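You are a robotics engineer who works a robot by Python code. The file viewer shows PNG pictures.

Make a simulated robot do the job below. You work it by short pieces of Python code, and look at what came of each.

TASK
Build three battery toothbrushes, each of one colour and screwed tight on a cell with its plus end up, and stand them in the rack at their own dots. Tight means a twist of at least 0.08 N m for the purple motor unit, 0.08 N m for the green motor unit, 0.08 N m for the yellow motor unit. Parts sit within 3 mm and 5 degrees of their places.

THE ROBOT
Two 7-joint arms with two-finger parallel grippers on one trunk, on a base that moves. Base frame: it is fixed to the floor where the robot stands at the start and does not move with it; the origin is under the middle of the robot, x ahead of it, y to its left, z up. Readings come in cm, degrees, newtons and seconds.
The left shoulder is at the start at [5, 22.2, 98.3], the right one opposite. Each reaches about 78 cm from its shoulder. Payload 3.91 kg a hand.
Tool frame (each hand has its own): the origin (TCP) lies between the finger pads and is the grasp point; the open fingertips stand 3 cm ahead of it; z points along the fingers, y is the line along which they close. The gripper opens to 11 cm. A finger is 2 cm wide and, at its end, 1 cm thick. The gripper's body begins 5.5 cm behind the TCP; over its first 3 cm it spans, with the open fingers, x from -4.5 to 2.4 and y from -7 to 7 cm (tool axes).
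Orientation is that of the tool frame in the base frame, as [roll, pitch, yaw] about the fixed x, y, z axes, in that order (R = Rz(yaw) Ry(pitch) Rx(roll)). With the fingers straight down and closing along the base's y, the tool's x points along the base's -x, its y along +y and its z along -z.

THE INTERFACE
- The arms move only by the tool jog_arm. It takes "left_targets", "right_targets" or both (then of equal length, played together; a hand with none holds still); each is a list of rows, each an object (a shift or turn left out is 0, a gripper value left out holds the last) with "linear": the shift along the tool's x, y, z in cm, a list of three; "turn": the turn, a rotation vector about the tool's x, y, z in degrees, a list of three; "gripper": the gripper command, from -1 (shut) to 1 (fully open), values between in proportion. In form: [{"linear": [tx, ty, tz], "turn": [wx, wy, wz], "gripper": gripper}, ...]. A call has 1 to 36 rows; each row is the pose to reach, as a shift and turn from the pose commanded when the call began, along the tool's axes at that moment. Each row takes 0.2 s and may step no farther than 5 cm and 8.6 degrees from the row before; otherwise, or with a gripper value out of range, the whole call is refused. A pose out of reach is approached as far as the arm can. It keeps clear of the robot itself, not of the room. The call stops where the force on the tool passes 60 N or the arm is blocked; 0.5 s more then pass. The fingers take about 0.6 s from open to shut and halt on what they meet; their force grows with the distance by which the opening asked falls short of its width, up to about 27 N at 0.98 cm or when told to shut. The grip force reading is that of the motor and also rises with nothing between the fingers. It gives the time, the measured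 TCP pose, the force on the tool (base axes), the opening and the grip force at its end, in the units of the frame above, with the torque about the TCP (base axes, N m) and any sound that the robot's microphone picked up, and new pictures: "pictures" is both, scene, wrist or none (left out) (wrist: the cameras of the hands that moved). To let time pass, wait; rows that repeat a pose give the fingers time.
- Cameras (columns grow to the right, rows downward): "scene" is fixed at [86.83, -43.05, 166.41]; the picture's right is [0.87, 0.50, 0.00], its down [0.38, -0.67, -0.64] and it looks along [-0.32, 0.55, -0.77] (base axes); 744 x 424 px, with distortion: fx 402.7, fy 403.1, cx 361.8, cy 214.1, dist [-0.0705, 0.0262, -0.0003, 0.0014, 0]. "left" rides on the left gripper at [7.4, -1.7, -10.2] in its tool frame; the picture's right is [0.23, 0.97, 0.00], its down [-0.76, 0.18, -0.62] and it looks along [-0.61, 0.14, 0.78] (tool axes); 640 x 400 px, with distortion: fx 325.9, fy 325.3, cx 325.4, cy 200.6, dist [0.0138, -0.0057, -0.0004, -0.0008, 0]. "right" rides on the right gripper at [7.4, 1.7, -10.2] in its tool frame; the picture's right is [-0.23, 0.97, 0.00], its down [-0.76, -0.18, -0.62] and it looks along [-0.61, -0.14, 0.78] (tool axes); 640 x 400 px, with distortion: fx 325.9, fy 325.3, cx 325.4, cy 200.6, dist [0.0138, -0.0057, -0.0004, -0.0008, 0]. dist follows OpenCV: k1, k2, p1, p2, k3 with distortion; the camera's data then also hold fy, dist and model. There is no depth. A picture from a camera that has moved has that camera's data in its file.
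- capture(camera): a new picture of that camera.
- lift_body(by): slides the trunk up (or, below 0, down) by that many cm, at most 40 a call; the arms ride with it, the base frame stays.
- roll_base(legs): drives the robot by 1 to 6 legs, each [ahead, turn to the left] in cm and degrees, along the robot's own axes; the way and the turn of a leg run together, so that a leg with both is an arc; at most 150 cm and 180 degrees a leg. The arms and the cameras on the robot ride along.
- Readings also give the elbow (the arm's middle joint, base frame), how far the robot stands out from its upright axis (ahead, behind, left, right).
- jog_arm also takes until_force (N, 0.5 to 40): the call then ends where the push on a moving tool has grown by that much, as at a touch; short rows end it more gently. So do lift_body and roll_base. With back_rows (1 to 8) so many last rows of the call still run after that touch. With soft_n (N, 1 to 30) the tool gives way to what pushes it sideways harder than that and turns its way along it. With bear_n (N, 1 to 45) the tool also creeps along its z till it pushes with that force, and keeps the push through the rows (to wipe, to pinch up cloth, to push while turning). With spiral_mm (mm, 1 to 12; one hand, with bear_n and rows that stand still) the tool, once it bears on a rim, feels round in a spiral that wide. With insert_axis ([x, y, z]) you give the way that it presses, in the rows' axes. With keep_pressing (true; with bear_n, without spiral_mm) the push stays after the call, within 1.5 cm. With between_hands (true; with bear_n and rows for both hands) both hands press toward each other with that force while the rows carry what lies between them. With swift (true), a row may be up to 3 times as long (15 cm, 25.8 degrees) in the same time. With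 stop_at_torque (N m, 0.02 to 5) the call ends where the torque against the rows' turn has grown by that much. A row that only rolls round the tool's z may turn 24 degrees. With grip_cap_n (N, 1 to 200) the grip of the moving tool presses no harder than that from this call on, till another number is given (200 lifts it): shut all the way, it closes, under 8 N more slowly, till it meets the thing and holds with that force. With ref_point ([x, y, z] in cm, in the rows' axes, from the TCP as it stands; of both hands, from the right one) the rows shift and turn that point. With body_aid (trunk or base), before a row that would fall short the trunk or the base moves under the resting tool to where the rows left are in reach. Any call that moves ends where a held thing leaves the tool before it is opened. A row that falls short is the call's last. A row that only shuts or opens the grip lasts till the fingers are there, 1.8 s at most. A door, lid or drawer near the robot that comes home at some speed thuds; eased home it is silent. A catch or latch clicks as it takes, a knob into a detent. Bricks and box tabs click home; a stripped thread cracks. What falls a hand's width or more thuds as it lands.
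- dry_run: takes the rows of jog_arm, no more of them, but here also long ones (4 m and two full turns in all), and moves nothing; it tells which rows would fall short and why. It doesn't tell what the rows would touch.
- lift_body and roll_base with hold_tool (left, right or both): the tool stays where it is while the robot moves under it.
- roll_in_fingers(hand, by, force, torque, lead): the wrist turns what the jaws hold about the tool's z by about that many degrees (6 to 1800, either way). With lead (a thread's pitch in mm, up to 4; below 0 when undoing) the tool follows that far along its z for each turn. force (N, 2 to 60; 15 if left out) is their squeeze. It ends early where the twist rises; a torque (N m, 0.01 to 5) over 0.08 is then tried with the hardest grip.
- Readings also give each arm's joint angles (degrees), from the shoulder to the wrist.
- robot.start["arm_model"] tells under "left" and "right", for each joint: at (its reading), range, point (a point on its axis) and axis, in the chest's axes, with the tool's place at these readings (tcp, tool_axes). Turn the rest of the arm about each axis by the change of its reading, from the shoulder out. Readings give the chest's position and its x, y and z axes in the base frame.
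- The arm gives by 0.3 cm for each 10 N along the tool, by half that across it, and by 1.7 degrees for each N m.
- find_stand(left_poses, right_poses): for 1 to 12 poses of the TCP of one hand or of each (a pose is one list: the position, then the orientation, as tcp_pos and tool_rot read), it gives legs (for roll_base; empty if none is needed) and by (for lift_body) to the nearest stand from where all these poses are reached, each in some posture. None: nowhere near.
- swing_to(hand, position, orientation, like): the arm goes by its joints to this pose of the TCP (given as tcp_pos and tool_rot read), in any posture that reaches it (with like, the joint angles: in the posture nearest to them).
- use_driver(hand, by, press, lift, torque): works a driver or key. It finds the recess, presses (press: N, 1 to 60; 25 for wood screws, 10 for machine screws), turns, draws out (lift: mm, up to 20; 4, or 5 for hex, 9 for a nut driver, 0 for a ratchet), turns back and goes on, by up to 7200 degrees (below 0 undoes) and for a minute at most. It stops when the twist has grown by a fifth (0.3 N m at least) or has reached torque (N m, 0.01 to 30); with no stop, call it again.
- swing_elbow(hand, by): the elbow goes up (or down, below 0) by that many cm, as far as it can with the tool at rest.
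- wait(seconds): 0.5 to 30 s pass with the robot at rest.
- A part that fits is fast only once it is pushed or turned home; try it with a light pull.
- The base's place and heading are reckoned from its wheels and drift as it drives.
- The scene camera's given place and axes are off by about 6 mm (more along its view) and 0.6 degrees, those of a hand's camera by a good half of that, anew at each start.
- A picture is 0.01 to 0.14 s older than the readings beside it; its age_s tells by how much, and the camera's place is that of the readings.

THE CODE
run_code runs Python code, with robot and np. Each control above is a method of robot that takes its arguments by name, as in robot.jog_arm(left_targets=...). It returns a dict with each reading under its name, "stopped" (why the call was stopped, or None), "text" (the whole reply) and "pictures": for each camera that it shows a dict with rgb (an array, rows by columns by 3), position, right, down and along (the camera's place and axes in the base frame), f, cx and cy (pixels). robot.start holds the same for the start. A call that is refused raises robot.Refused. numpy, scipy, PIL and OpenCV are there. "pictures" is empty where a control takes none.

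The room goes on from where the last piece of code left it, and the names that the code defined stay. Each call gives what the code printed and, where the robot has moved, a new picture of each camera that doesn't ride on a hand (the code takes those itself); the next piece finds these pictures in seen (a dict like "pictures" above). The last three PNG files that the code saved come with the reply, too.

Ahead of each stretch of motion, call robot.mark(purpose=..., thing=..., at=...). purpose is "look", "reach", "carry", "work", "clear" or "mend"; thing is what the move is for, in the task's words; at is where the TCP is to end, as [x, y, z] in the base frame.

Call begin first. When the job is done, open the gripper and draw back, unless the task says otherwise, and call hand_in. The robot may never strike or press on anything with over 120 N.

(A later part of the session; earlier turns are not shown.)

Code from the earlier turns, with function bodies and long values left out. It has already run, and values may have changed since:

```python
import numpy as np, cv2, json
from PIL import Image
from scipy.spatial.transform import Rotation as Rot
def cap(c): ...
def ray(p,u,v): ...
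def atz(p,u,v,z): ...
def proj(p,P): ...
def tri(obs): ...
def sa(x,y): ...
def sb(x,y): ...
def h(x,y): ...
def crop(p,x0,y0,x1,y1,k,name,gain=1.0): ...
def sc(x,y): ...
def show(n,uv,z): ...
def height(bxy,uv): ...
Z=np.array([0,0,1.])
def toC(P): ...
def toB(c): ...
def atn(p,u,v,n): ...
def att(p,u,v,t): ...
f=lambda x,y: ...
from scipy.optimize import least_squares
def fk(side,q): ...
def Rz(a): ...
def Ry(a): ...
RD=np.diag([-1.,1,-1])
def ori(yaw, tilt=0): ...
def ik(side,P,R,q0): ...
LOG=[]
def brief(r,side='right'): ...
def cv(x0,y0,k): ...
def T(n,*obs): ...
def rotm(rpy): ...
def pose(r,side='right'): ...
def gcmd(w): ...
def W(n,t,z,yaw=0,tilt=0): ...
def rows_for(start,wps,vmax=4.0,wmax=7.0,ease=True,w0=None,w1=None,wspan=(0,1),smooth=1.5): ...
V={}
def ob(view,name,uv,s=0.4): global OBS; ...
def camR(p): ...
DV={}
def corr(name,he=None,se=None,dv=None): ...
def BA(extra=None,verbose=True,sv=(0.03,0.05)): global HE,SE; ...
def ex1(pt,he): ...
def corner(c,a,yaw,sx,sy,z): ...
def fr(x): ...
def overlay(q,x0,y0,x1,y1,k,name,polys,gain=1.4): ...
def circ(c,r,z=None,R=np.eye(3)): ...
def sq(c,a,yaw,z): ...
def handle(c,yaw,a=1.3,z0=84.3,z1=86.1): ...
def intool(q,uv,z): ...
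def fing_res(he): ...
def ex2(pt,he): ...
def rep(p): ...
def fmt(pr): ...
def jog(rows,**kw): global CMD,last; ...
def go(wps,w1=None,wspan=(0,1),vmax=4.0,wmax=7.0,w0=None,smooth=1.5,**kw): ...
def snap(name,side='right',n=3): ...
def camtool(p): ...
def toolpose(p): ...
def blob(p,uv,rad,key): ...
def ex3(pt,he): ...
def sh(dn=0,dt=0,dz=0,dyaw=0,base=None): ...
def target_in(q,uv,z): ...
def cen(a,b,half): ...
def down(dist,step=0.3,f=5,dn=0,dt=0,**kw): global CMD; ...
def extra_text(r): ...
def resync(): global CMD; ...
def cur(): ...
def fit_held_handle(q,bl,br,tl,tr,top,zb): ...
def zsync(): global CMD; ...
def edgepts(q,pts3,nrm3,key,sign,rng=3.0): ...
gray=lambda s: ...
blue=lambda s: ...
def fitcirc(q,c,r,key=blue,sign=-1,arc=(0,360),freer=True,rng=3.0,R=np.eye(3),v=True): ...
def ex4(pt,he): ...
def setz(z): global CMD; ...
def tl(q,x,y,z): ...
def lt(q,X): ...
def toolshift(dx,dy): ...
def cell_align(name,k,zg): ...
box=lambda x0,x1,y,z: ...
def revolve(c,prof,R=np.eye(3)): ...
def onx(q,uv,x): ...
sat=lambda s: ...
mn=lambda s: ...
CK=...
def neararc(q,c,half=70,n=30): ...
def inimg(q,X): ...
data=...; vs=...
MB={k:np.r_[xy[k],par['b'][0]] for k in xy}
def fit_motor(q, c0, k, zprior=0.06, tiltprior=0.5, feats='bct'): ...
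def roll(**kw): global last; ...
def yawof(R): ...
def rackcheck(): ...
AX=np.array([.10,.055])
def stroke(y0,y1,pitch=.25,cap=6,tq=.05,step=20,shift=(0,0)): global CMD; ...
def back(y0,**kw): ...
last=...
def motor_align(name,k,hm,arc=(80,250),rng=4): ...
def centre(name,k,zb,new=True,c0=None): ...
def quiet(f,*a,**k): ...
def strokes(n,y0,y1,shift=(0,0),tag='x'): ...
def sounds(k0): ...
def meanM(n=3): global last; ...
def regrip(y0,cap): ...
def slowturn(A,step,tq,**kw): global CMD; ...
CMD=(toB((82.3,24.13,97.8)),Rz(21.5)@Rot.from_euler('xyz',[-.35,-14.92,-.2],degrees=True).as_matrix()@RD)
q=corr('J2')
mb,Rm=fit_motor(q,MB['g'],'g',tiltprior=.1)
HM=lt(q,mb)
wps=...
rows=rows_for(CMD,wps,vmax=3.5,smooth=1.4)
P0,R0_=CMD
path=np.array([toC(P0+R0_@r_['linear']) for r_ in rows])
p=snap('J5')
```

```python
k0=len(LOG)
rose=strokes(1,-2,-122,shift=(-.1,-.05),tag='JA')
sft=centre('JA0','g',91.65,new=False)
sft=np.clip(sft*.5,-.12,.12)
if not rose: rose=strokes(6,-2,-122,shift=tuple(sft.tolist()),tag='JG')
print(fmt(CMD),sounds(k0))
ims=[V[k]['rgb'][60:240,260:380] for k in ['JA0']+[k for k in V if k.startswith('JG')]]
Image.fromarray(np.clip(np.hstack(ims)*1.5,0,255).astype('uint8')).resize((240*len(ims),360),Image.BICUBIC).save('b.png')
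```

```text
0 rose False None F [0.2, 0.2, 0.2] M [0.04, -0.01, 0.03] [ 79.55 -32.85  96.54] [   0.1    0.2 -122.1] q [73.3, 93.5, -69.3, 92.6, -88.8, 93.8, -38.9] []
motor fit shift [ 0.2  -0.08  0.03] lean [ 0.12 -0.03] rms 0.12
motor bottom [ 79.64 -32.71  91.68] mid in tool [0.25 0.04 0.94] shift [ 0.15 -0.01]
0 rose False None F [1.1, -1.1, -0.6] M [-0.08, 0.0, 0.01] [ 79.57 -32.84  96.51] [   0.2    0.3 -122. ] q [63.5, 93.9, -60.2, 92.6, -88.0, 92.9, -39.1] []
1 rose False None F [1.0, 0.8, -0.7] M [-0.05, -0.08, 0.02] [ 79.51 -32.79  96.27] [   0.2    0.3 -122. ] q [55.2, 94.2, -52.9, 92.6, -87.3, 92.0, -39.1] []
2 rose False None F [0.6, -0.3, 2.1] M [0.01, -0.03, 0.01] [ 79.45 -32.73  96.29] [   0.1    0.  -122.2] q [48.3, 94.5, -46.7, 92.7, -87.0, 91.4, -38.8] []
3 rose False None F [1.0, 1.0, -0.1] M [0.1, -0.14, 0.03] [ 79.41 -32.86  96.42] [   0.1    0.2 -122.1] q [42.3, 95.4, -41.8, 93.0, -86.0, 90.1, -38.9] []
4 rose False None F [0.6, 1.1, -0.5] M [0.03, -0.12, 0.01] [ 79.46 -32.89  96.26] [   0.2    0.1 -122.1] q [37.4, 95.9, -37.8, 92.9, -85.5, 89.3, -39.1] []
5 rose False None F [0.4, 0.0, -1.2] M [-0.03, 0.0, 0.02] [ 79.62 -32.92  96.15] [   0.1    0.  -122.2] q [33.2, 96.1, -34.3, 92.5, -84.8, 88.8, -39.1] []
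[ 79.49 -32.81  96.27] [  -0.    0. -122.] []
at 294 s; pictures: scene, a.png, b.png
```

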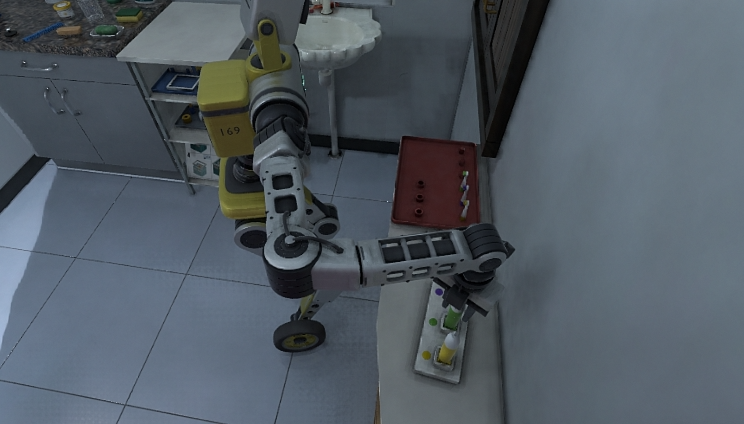

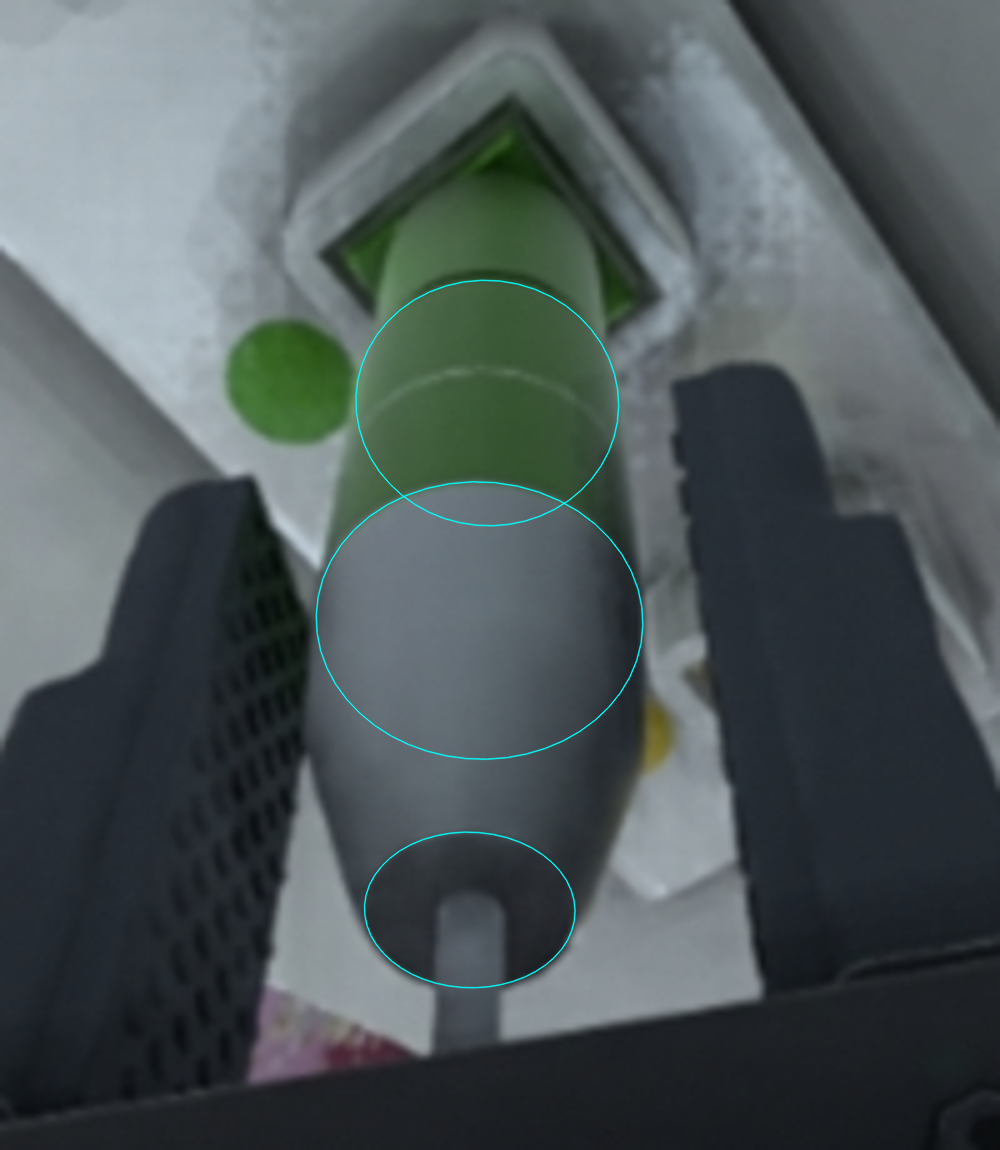

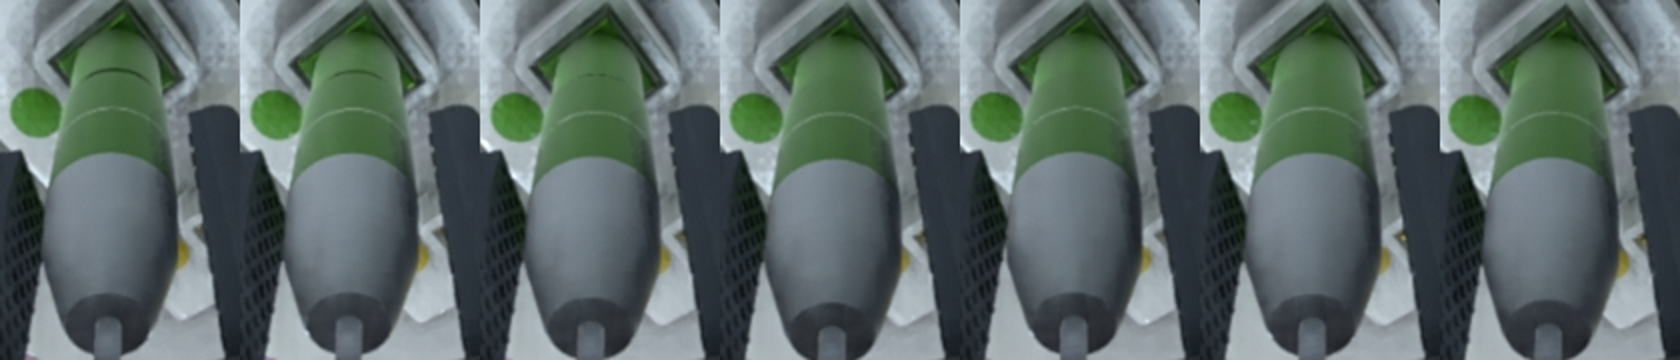

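```python
regrip(-2,20)
st=slowturn(72,2,.11)
print(sounds(k0))
```

```text
t 296.5 stop None | C [ 79.53 -32.82  96.04] rot [179.8, 0.0, -160.2] F [-0.5, 0.0, 0.2] M [0.01, 0.01, -0.01] w 2.62 gf 14.8 q [32.7, 96.4, -33.9, 92.7, -84.5, 88.6, -159.5] elb [ 52. -40. 116.]
['robot x, y, heading: [24.62, 16.84, 40.9]']
cmd [ 79.49 -32.81  96.27] [ 0.  0. -2.] | read [ 79.53 -32.82  96.04] [ 0.2  0.  -1.7]
t 303.8 stop stopped in row 26 (right hand): the torque grew by the amount asked; the commanded pose is now the measured one | C [ 79.59 -32.8   96.  ] rot [179.7, -0.1, 150.0] F [-0.4, -0.4, 0.8] M [0.0, 0.0, -0.03] w 2.62 gf 15.6 q [31.3, 96.6, -32.9, 92.7, -84.4, 88.1, -109.8] elb [ 52. -40. 116.]
['robot x, y, heading: [24.62, 16.84, 40.9]']
cmd [ 79.49 -32.81  96.22] [ -0.   0. -74.] | read [ 79.59 -32.8   96.  ] [  0.3   0.1 -51.5]
rose after 49.5
[]
at 304 s; pictures: scene
```

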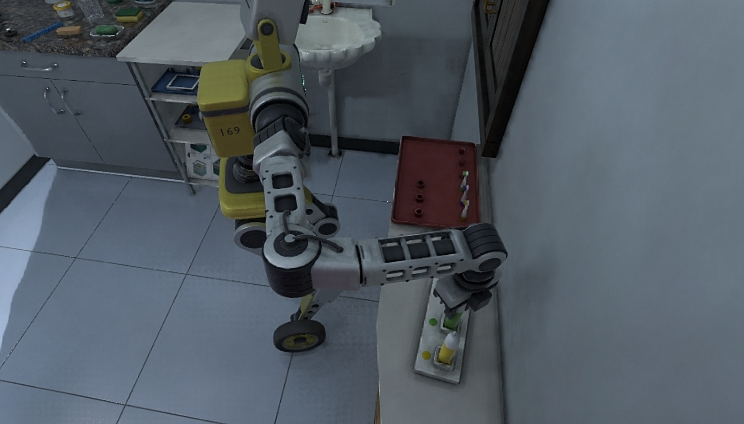

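```python
jog([{'turn':[0,0,a]} for a in(1.4,2.8,4)])
m=meanM(3);print(sounds(k0))
```

```text
t 304.7 stop None | C [ 79.58 -32.81  95.99] rot [179.7, 0.0, 146.3] F [-0.6, -0.5, 0.0] M [0.01, -0.03, 0.14] w 2.62 gf 16.3 q [31.2, 96.7, -32.9, 92.8, -84.3, 88.0, -106.1] elb [ 52. -40. 116.]
['robot x, y, heading: [24.62, 16.84, 40.9]']
cmd [ 79.49 -32.81  96.23] [ -0.    0.  -55.5] | read [ 79.58 -32.81  95.99] [  0.3   0.  -55.2]
twist [0.14, 0.12, 0.11, 0.13] 0.125 [ 79.58 -32.81  95.99] [  0.3   0.  -55.2]
[]
at 306 s; pictures: scene
```

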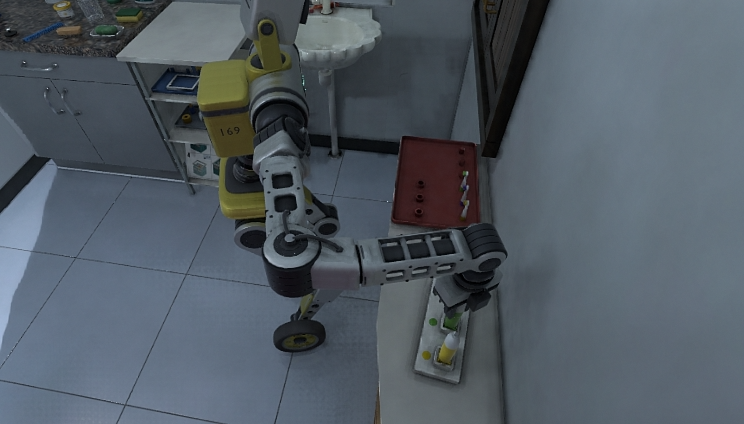

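```python
HB={'g':toB((82.15,8.55,84.85)),'p':toB((82.2,3.35,84.85)),'y':toB((82.25,-1.85,84.85))}
FE=[('A1','g','bc'),('A1','p','bc'),('A1','y','bc'),('C1','p','bc'),('C1','y','bc'),('D1','p','bc'),('D1','y','bc'),('H1','g','bc'),('H1','p','bc'),('H1','y','bc'),('H2','g','bc')]
par=dict(b=[84.85,.68],c=[86.4,.68]);xy={k:HB[k][:2].copy() for k in HB}
DV['H1']=np.r_[.06,.01,.06,0,0,0];DV['H2']=np.r_[.04,-.01,.06,0,0,0]
def frh(x):
    res=[]
    for vw,q,k,ft,e,uv,n,w in data:
        i='pyg'.index(k);j='bc'.index(ft);o=x[9+3*vs.index(vw):][:3]
        res.append(((proj(q,np.r_[x[2*i:2*i+2],x[6+j]]+x[8]*e-o)-uv)*n).sum(1)*w)
    return np.r_[np.concatenate(res),x[9:]/.06]
for it in range(5):
    data=[]
    for vw,k,fs in FE:
        q=corr(vw)
        for ft in fs:
            z,r=par[ft];c=np.r_[xy[k],z];e=neararc(q,c,dict(b=80,c=65)[ft],20);ok=inimg(q,c+r*e)
            key,sg=dict(b=(CK[k],-1),c=(mn,-1))[ft]
            uv,n,g=edgepts(q,c+r*e,e,key,sg,4.5 if it<2 else 2.5);w=np.clip(g/(np.median(g)+.3),0,1)*ok*(1 if ft=='c' else .5)
            data.append((vw,q,k,ft,e,uv,n,w))
    vs=sorted({d[0] for d in data})
    s=least_squares(frh,np.r_[xy['p'],xy['y'],xy['g'],par['b'][0],par['c'][0],par['c'][1],np.zeros(3*len(vs))],loss='soft_l1',f_scale=.5);x=s.x
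    xy={k:x[2*i:2*i+2] for i,k in enumerate('pyg')};par=dict(b=[x[6],x[8]],c=[x[7],x[8]])
print({k:toC(np.r_[xy[k],0]) for k in xy},np.round(list(par.values()),2),dict(zip(vs,x[9:].reshape(-1,3).round(2).tolist())),np.sqrt(np.mean(s.fun**2)))
HB={k:np.r_[xy[k],x[6]] for k in xy};HP=[(0,x[8]),(x[7]-x[6],x[8])]
def headm(c,yaw=0,hz=6.6,rd=.7,Rm=np.eye(3)):
    Rv=Rm@Rz(21.5+yaw)@Ry(90);return revolve(c,HP,Rm)+[circ(c+Rm@Z*hz+Rv@[0,0,dx],rd,None,Rv) for dx in(-.25,.25)]
overlay(corr('H1'),20,20,260,160,6,'a.png',sum([headm(HB[k]) for k in HB],[]))
overlay(corr('H2'),130,90,270,270,6,'b.png',headm(HB['g']))
overlay(corr('D1'),100,140,230,240,9,'c.png',sum([headm(HB[k]) for k in HB],[]))
```

```text
{'p': array([82.27,  3.35,  0.  ]), 'y': array([82.31, -1.84,  0.  ]), 'g': array([82.23,  8.54,  0.  ])} [[84.78  0.64]
 [86.35  0.64]] {'A1': [-0.02, -0.01, -0.02], 'C1': [0.01, 0.03, -0.0], 'D1': [-0.0, 0.04, -0.02], 'H1': [0.0, -0.02, 0.05], 'H2': [0.01, -0.04, 0.01]} 0.12502710881846738
at 306 s; pictures: a.png, b.png, c.png
```

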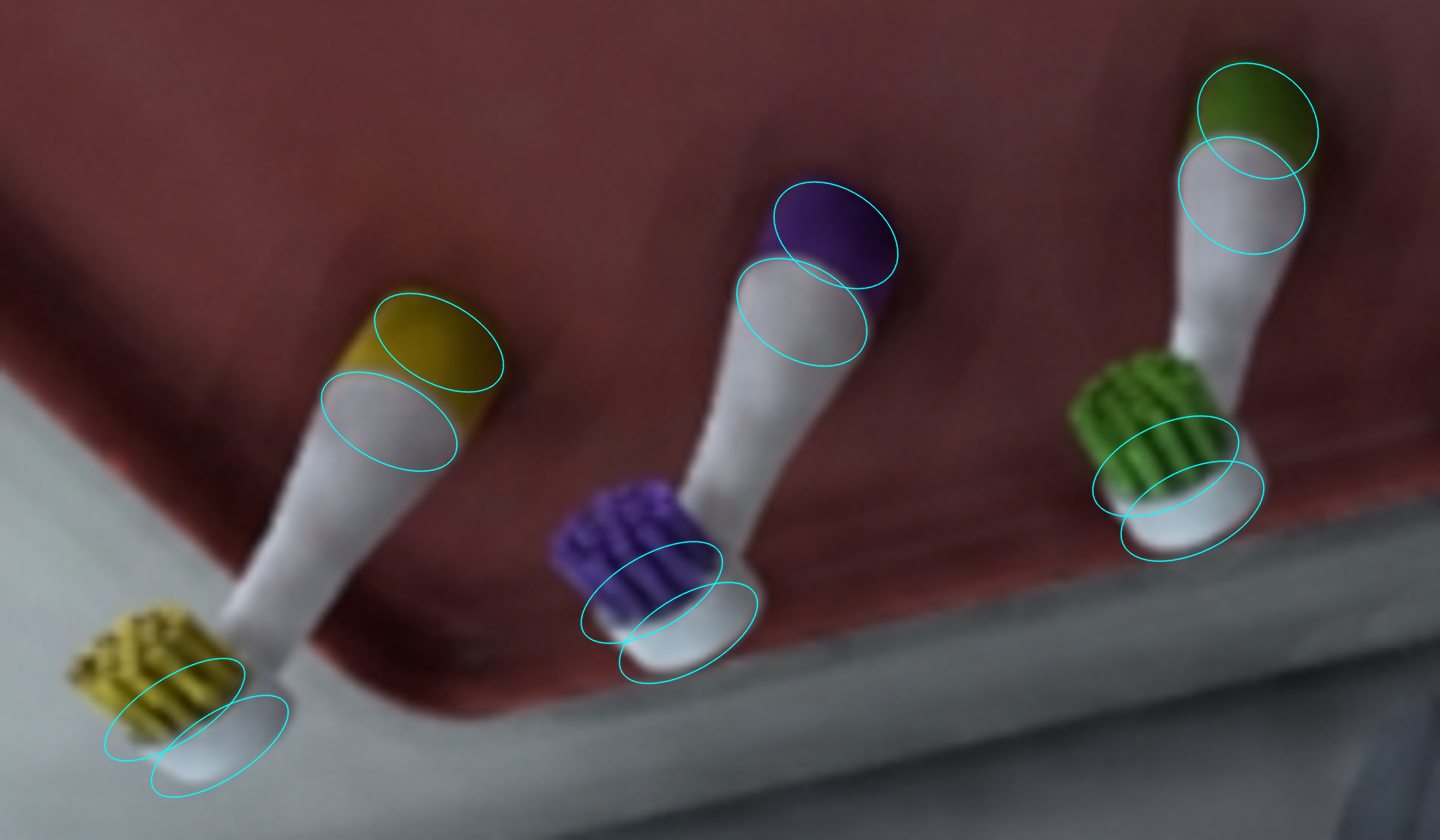

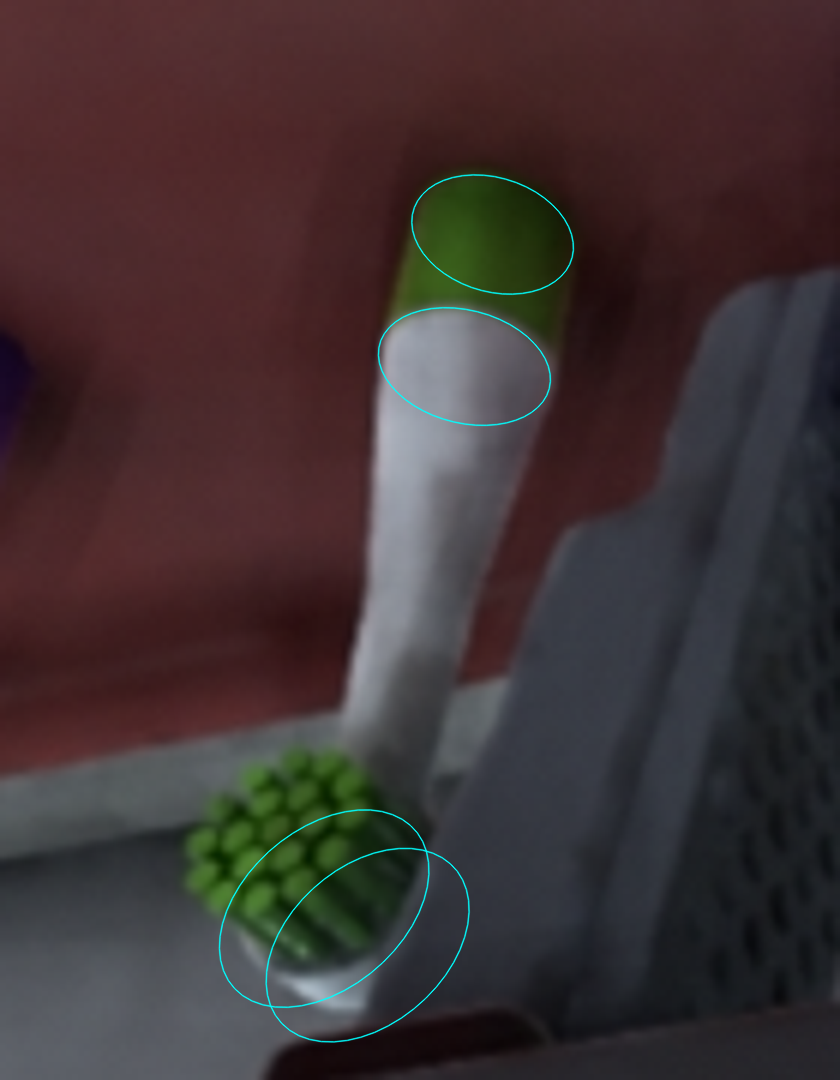

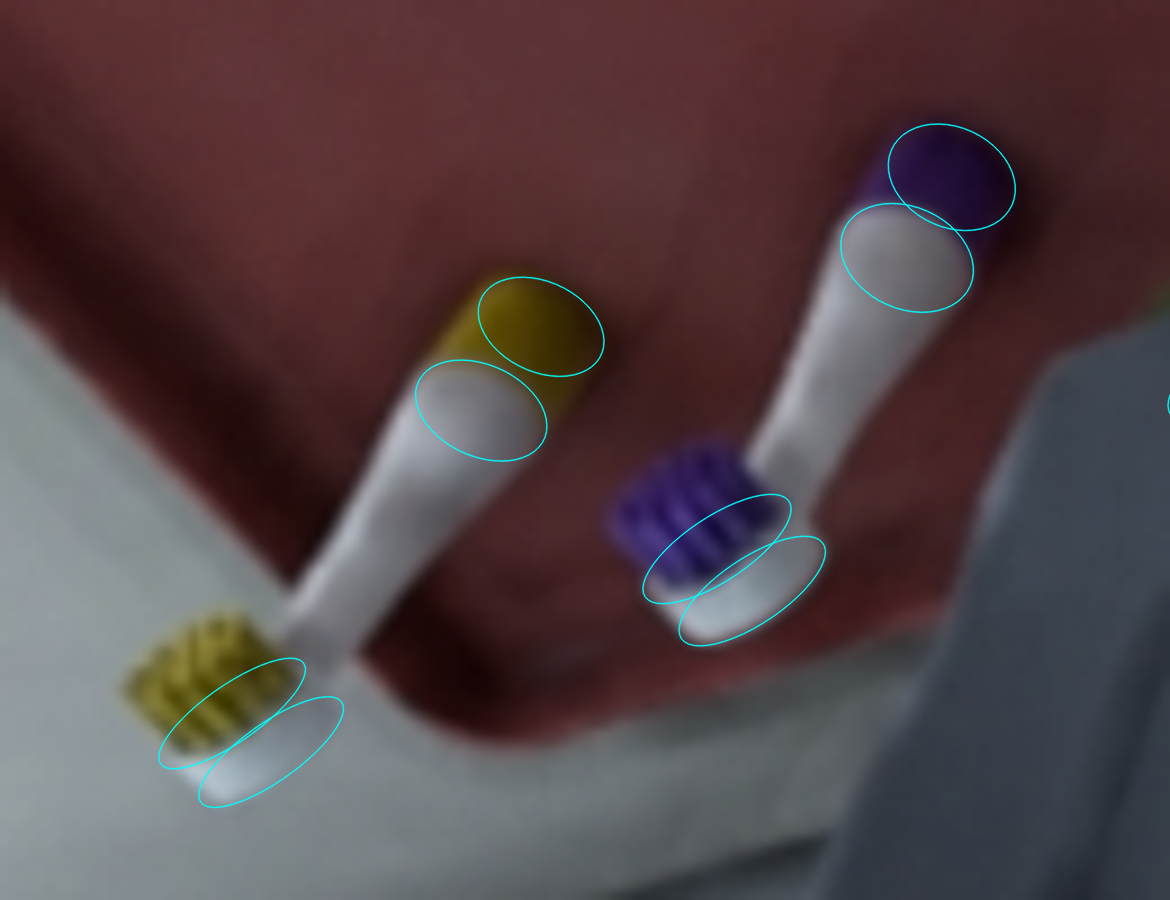

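```python
robot.mark(purpose='clear',thing='green motor unit',at=toB((79.5,-32.8,104)).tolist())
jog([{'gripper':gcmd(3.6)}],grip_cap_n=200);resync()
robot.mark(purpose='reach',thing='yellow brush head',at=toB((82.35,-1.84,88.4)).tolist())
wps=[sh(0,0,9),W(79.5,-17,105,-20),W(82.35,-1.84,101,0),W(82.35,-1.84,97,0)]
rows=rows_for(CMD,wps,smooth=1.2);print(len(rows),robot.dry_run(right_targets=rows)['text'])
P0,R0_=CMD;print(np.array([toC(P0+R0_@r_['linear']) for r_ in rows]).round(1).tolist())
go(wps,vmax=4,smooth=1.2,w1=2.6,wspan=(.5,.8))
def fit_head(q,c0,k,feats='bc',v=True):
    c=np.array(c0,float)
    for it in range(4):
        data=[]
        for ft,(z,r) in zip('bc',HP):
            if ft not in feats: continue
            e=neararc(q,c+Z*z,dict(b=75,c=60)[ft],20);key,sg=dict(b=(CK[k],-1),c=(mn,-1))[ft]
            uv,n,g=edgepts(q,c+Z*z+r*e,e,key,sg,5 if it<2 else 2.5);data.append((z,r,e,uv,n,np.clip(g/(np.median(g)+.3),0,1)*(1 if ft=='c' else .6)))
        s=least_squares(lambda x:np.concatenate([((proj(q,c+[x[0],x[1],z]+r*e)-uv)*n).sum(1)*w for z,r,e,uv,n,w in data]),[0,0],loss='soft_l1',f_scale=.5);c[:2]+=s.x
    if v: print('head',toC(c),'in tool',lt(q,c),'rms',np.sqrt(np.mean(s.fun**2)).round(2))
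    return c
p=snap('K1');q=corr('K1');c=fit_head(q,HB['y'],'y')
overlay(q,220,20,420,220,6,'a.png',headm(c,hz=6.5,rd=.67))
```

```text
t 306.8 stop None | C [ 79.63 -32.79  96.  ] rot [179.7, 0.0, 146.3] F [-0.3, -0.5, 0.3] M [-0.04, -0.02, -0.02] w 3.6 gf 0.2 q [31.2, 96.5, -32.8, 92.6, -84.4, 88.1, -106.1] elb [ 51. -40. 116.]
['right_mean force: [-0.03, -0.02, 0.2]', 'robot x, y, heading: [24.62, 16.84, 40.9]']
cmd [ 79.49 -32.81  96.23] [ -0.    0.  -55.5] | read [ 79.63 -32.79  96.  ] [  0.3   0.  -55.2]
resync [ 79.57 -32.8   96.  ] [  0.3    0.03 -55.23]
14 every row is in reach
[[79.6, -32.8, 98.1], [79.6, -32.8, 102.0], [79.6, -31.9, 104.7], [79.6, -29.1, 105.0], [79.5, -26.0, 105.0], [79.5, -23.0, 105.0], [79.5, -19.9, 105.0], [79.6, -16.8, 104.8], [80.2, -13.2, 104.0], [80.9, -9.5, 103.0], [81.6, -5.8, 102.0], [82.2, -2.6, 100.7], [82.4, -1.8, 98.4], [82.4, -1.8, 97.0]]
t 310.0 stop None | C [82.26 -1.94 97.02] rot [-180.0, -0.3, -158.5] F [0.8, 0.2, 0.3] M [0.04, -0.01, -0.04] w 2.61 gf 0.0 q [83.2, 51.3, -75.6, 95.2, -93.2, 99.5, -117.2] elb [ 68. -26. 111.]
['robot x, y, heading: [24.62, 16.84, 40.9]']
cmd [82.35 -1.84 97.  ] [-0.  0.  0.] | read [82.26 -1.94 97.02] [-0.   0.3 -0. ]
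cam-derived [82.41 -1.87 96.86] [-0.09  0.25  0.1 ]
head [82.26 -1.77 84.78] in tool [ 0.03  0.12 12.19] rms 0.12
at 310 s; pictures: scene, a.png
```

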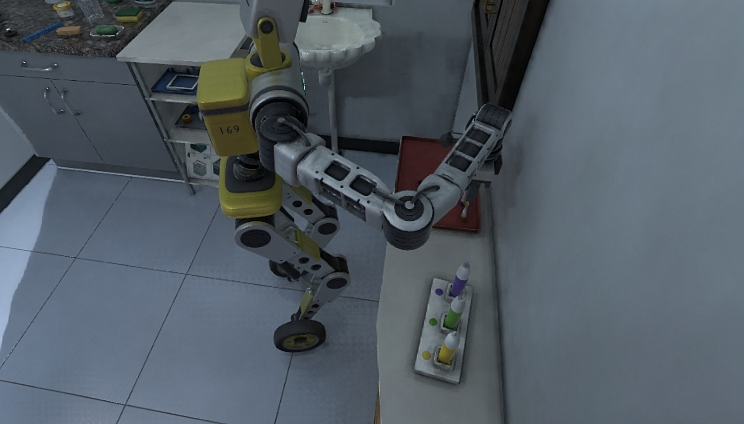

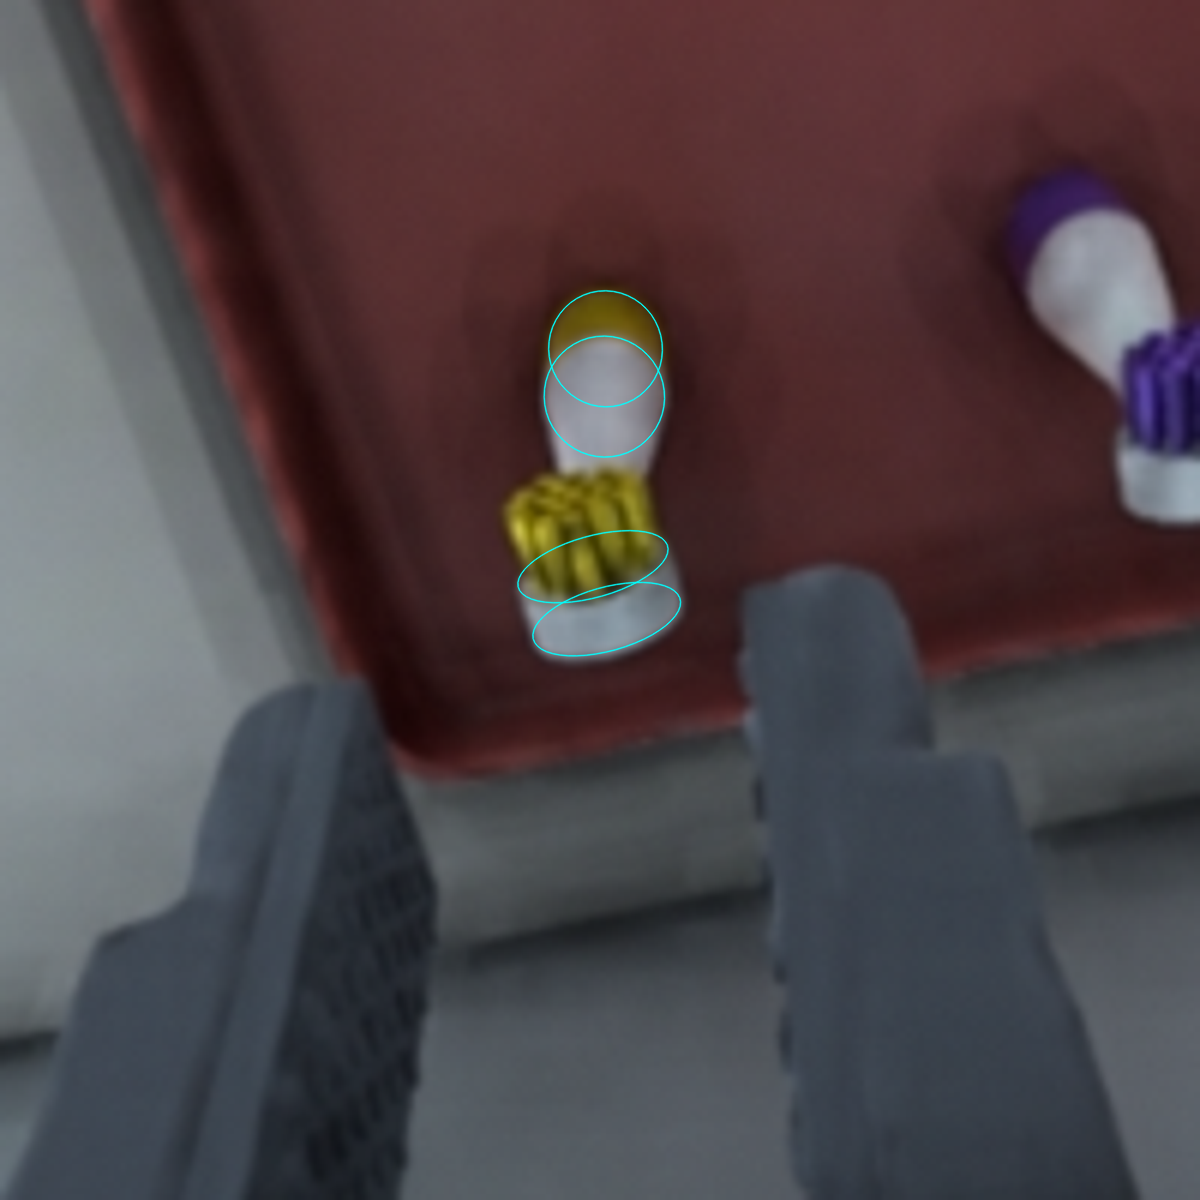

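```python
CMD=(CMD[0],Rz(21.5)@Rot.from_euler('xyz',[0,.2,0],degrees=True).as_matrix()@RD)
def pick_head(k,tag,c,q,z=88.4):
    global HH
    d=toC(c-q['tool'][0])+[.1,-.055,0];c0=toC(CMD[0])
    go([W(c0[0]+d[0],c0[1]+d[1],95,0),W(c0[0]+d[0],c0[1]+d[1],z,0)],vmax=2.2)
    snap(tag+'a');q=corr(tag+'a');c=fit_head(q,HB[k],k);HH=lt(q,c)
    overlay(q,240,60,400,280,5,'c.png',headm(c,hz=6.5,rd=.67))
    assert abs(HH[1])<.3
    jog([{'gripper':-1}],grip_cap_n=200)
    p=snap(tag+'b');crop(p,240,60,400,280,5,'b.png',1.5)
    assert 1.0<last['right_gripper_width']<1.5
pick_head('y','K2',c,q)
```

```text
t 311.7 stop None | C [82.43 -1.89 88.54] rot [179.9, 0.2, -158.6] F [0.8, 0.5, 0.5] M [0.02, 0.02, 0.0] w 2.61 gf 0.1 q [74.4, 50.9, -79.2, 94.2, -100.0, 89.1, -117.9] elb [ 67. -26. 108.]
['robot x, y, heading: [24.62, 16.84, 40.9]']
cmd [82.37 -1.78 88.4 ] [-0.  0. -0.] | read [82.43 -1.89 88.54] [ 0.1 -0.2 -0.1]
cam-derived [82.46 -1.79 88.56] [ 0.   -0.14 -0.05]
head [82.26 -1.88 84.78] in tool [ 0.17 -0.06  3.71] rms 0.12
t 312.2 stop None | C [82.42 -1.89 88.54] rot [179.9, 0.2, -158.6] F [-0.7, -0.1, -0.5] M [-0.03, -0.02, -0.01] w 1.23 gf 27.2 q [74.4, 50.9, -79.2, 94.2, -100.0, 89.1, -117.9] elb [ 67. -26. 108.]
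['right_mean force: [-0.34, -0.26, -0.02]', 'robot x, y, heading: [24.62, 16.84, 40.9]']
cmd [82.37 -1.78 88.4 ] [-0.  0. -0.] | read [82.42 -1.89 88.54] [ 0.1 -0.2 -0.1]
cam-derived [82.44 -1.79 88.56] [ 0.01 -0.14 -0.05]
at 312 s; pictures: scene, c.png, b.png
```

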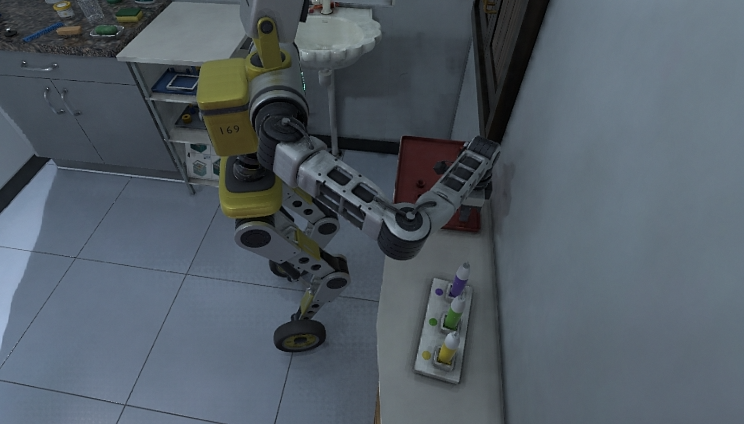

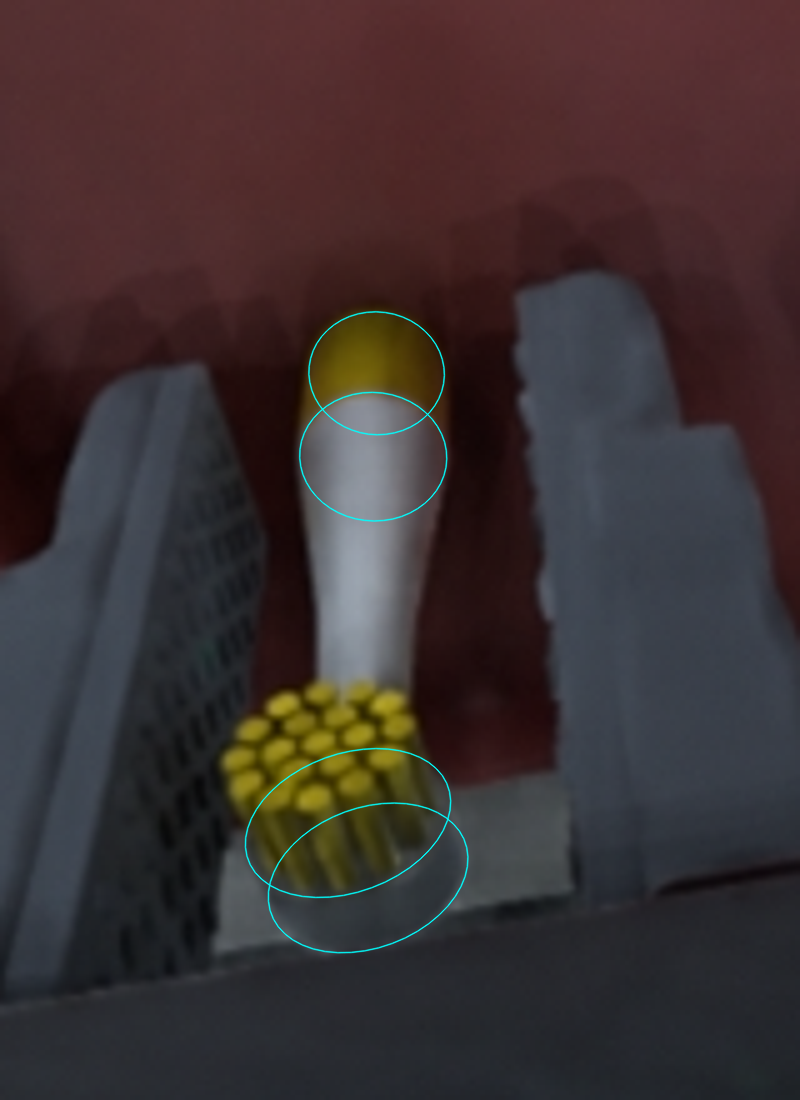

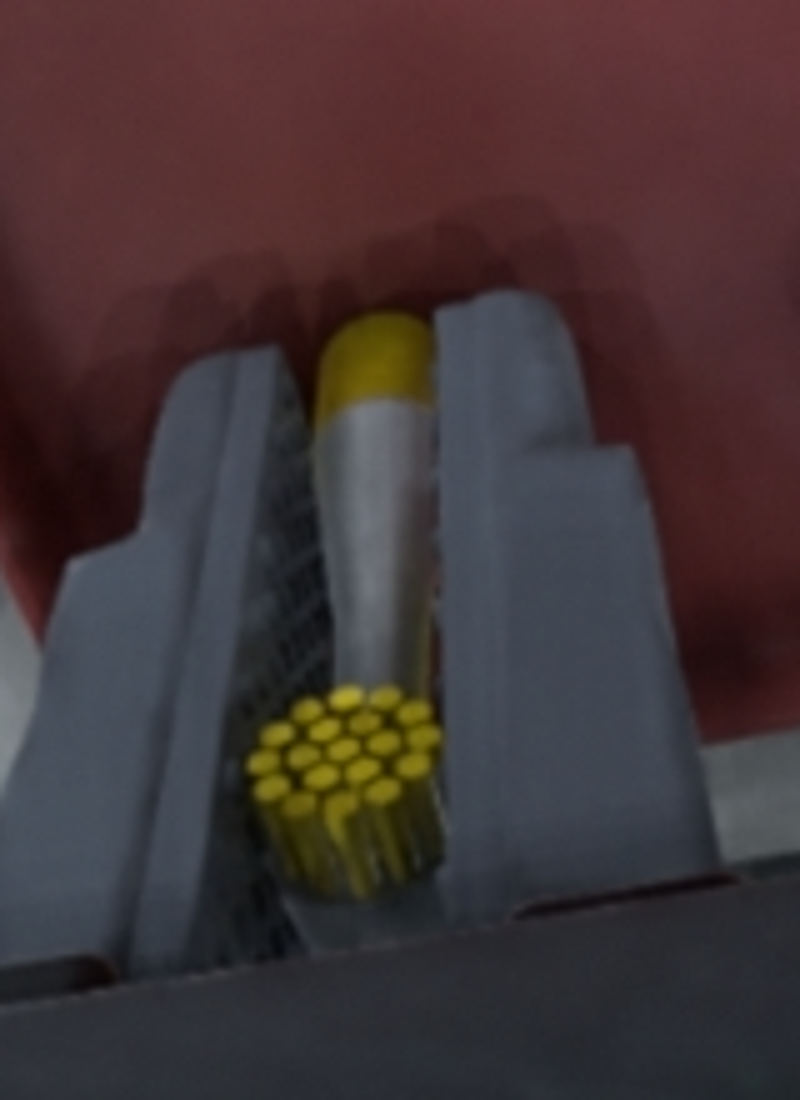

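```python
print(fmt(CMD) if callable(fmt) else CMD)
print(last['text'][:1500])
```

```text
[82.37 -1.78 88.4 ] [-0.  0. -0.]
clock: 312.2
left_tcp_pos: [33.41, 56.58, 131.01]
left_tool_rot: [-180.0, 0.1, -138.8]
left_ft_force: [0.4, 0.4, 0.3]
left_mean force: [-0.08, 0.0, -0.03]
left_moment: [0.0, 0.01, -0.02]
left_gripper_width: 10.97
left_grip_force: 0.1
left_joint angles: [-10.6, 144.1, 48.4, 84.7, -34.3, 112.3, -143.5]
left_elbow: [7.86, 53.15, 137.68]
right_tcp_pos: [77.38, 28.45, 88.54]
right_tool_rot: [179.9, 0.2, -158.6]
right_ft_force: [-0.7, -0.1, -0.5]
right_mean force: [-0.34, -0.26, -0.02]
right_moment: [-0.03, -0.02, -0.01]
right_gripper_width: 1.23
right_grip_force: 27.2
right_joint angles: [74.4, 50.9, -79.2, 94.2, -100.0, 89.1, -117.9]
right_elbow: [72.34, 0.31, 108.19]
right joints allow a turn about the tool's z of: [290.0, -50.0]
trunk travel left (down, up): [-37.1, 11.2]
robot x, y, heading: [24.62, 16.84, 40.9]
stands out: [52.0, 29.3, 45.9, 50.8]
chest position: [24.64, 17.19, 113.22]
chest axes: [[0.7535, 0.6575, 0.0], [-0.6575, 0.7535, 0.0], [0.0, 0.0, 1.0]]
at 312 s; pictures: none, as the robot has not moved
```

```python
p=snap('yh_now');Image.fromarray(np.clip(p['rgb']*1.3,0,255).astype('uint8')).resize((1280,800),Image.BICUBIC).save('a.png')
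s=snap('sc_now','scene');crop(s,200,100,560,330,4,'b.png',1.2)
print(HP,HH,AX)
print([k for k in V])
```

```text
cam-derived [82.44 -1.79 88.56] [ 0.01 -0.14 -0.05]
[(0, np.float64(0.6443200205657016)), (np.float64(1.571692157072846), np.float64(0.6443200205657016))] [ 0.17 -0.06  3.71] [0.1  0.06]
['R1', 'A1', 'S', 'A2', 'A2b', 'A3', 'B1', 'B2', 'B3', 'C1', 'C2', 'C3', 'C4', 'C5', 'C6', 'C7', 'D1', 'D2', 'D3', 'D4', 'D5', 'D6', 'E1', 'E2', 'E3', 'E4', 'E5', 'F1', 'F2', 'F3', 'G1', 'G2', 'G3', 'SG3', 'H1', 'H2', 'H3', 'H4', 'H5', 'H6', 'H7', 'H8', 'H9', 'H10', 'Sx', 'H11_0', 'H11_1', 'H11_2', 'H12_0', 'H12_1', 'H13', 'H14', 'H15', 'I1', 'I2', 'I3', 'I4', 'I5', 'I6', 'I7', 'I8', 'I9', 'IY0', 'IY1', 'IY2', 'IY3', 'IY4', 'IY5', 'J1', 'J2', 'J3', 'J4', 'J5', 'J6', 'JA0', 'JG0', 'JG1', 'JG2', 'JG3', 'JG4', 'JG5', 'K1', 'K2a', 'K2b', 'yh_now', 'sc_now']
at 312 s; pictures: a.png, b.png
```

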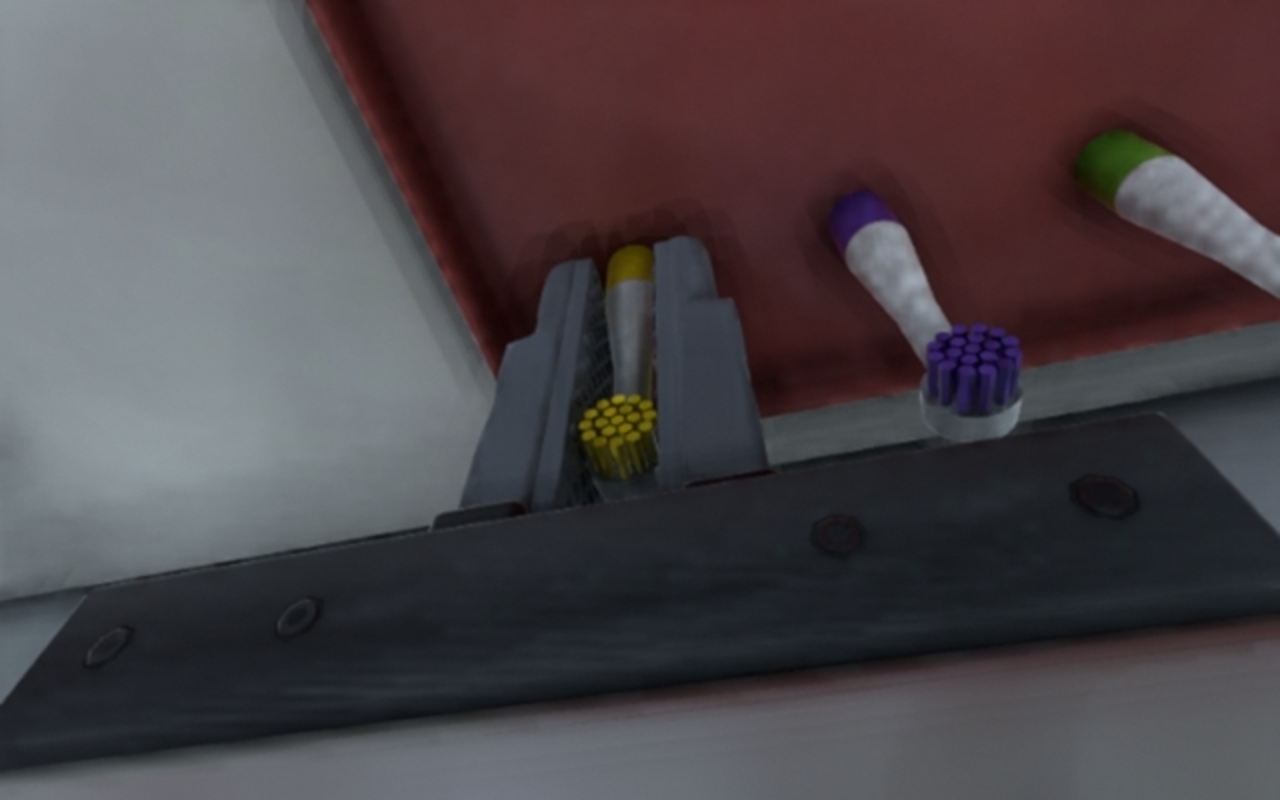

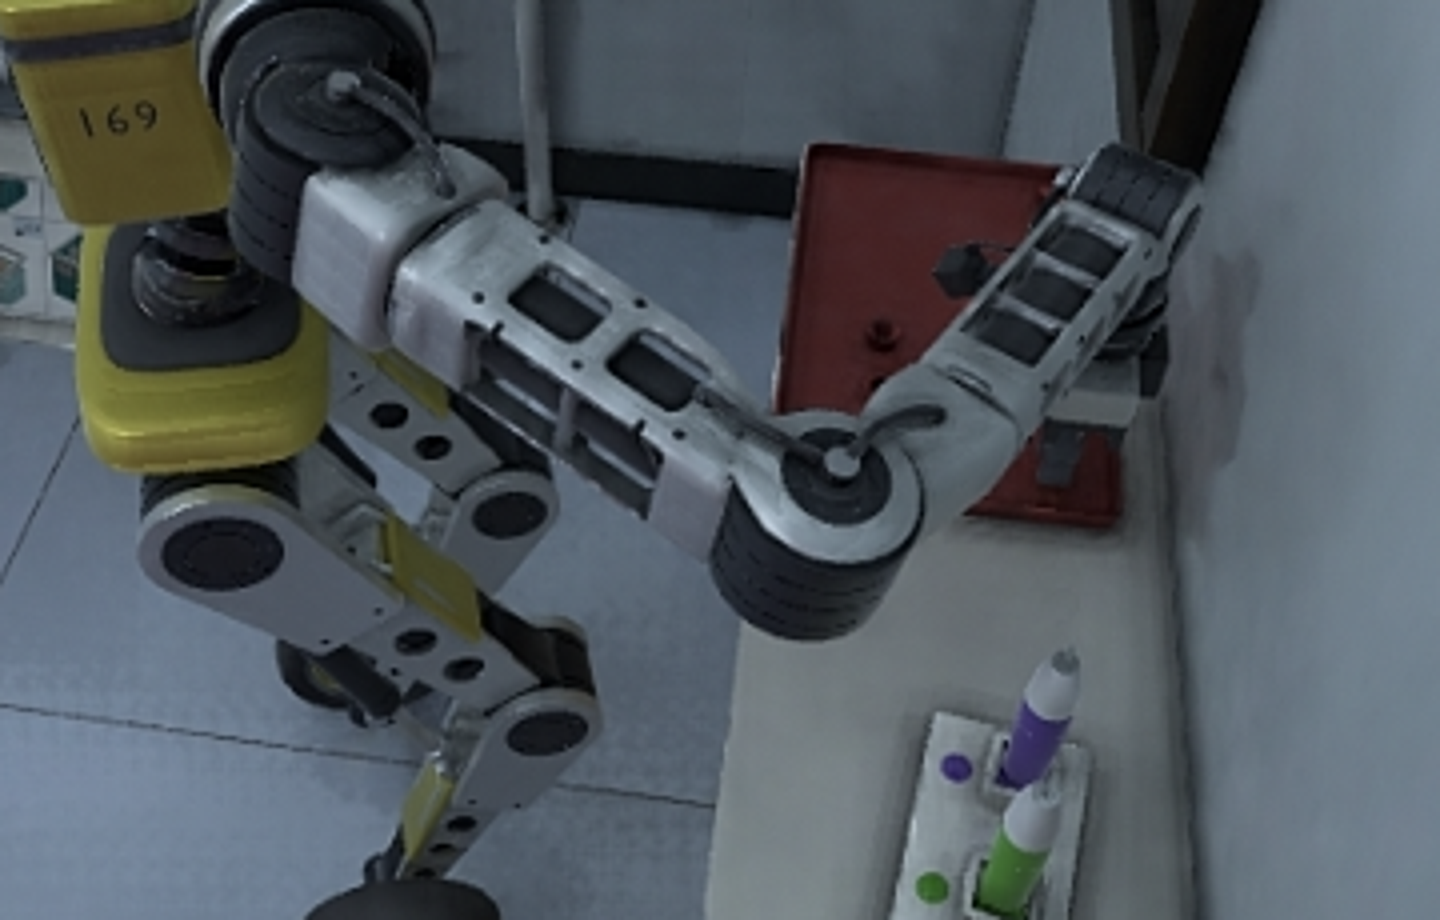

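```python
wps=[W(82.37,-1.78,95,0),W(80,-10,104,-2),W(77,-22,107,-5),W(78.42,-40.23,106,-8)]
rows=rows_for(CMD,wps,vmax=4.0);print(len(rows))
r=robot.dry_run(right_targets=rows);print(r['text'][:800])
```

```text
15
every row is in reach
at 312 s; pictures: scene
```

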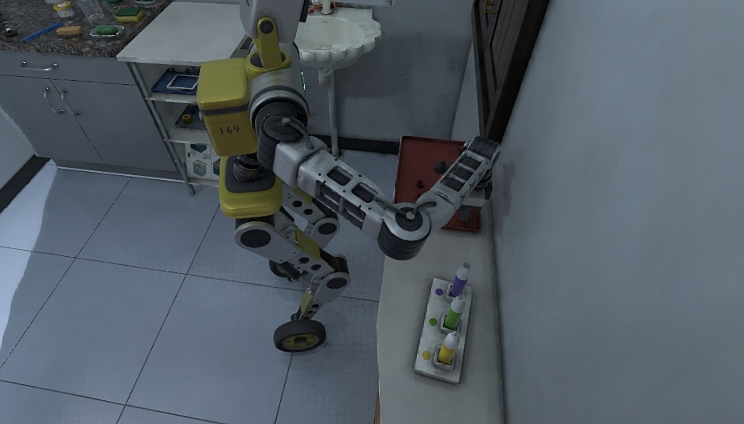

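```python
def liftcarry(wps,lifts=(0.5,1.4,2.8,4.8),vmax=4.0,**kw):
    P0,R0_=CMD
    pre=[{'linear':(R0_.T@(Z*d)).round(4).tolist()} for d in lifts]
    st=(P0+Z*lifts[-1],R0_);off=R0_.T@(Z*lifts[-1])
    rows=rows_for(st,wps,vmax=vmax)
    for r in rows: r['linear']=(np.array(r['linear'])+off).round(4).tolist()
    return jog(pre+rows,**kw)
k0=len(LOG)
robot.mark(purpose='carry',thing='yellow brush head',at=toB((78.42,-40.23,102.4)).round(1).tolist())
liftcarry([W(82.37,-1.78,96,0),W(80,-10,104,-2),W(77,-22,107,-5),W(78.42,-40.23,106,-8)])
sounds(k0)
p=snap('K3');crop(p,220,40,420,280,5,'a.png',1.4)
Image.fromarray(np.clip(p['rgb']*1.3,0,255).astype('uint8')).resize((1280,800),Image.BICUBIC).save('b.png')
```

```text
t 316.2 stop None | C [ 78.48 -40.23 106.09] rot [-179.9, 0.1, -166.6] F [0.4, 0.9, 1.2] M [0.0, 0.04, -0.01] w 1.23 gf 27.0 q [86.2, 92.4, -61.9, 78.1, -95.3, 113.7, -167.7] elb [ 52. -40. 114.]
['robot x, y, heading: [24.62, 16.84, 40.9]']
cmd [ 78.42 -40.23 106.  ] [ 0.  0. -8.] | read [ 78.48 -40.23 106.09] [-0.1 -0.1 -8.1]
cam-derived [ 78.61 -40.34 106.08] [-0.03 -0.07 -8.1 ]
at 316 s; pictures: scene, a.png, b.png
```

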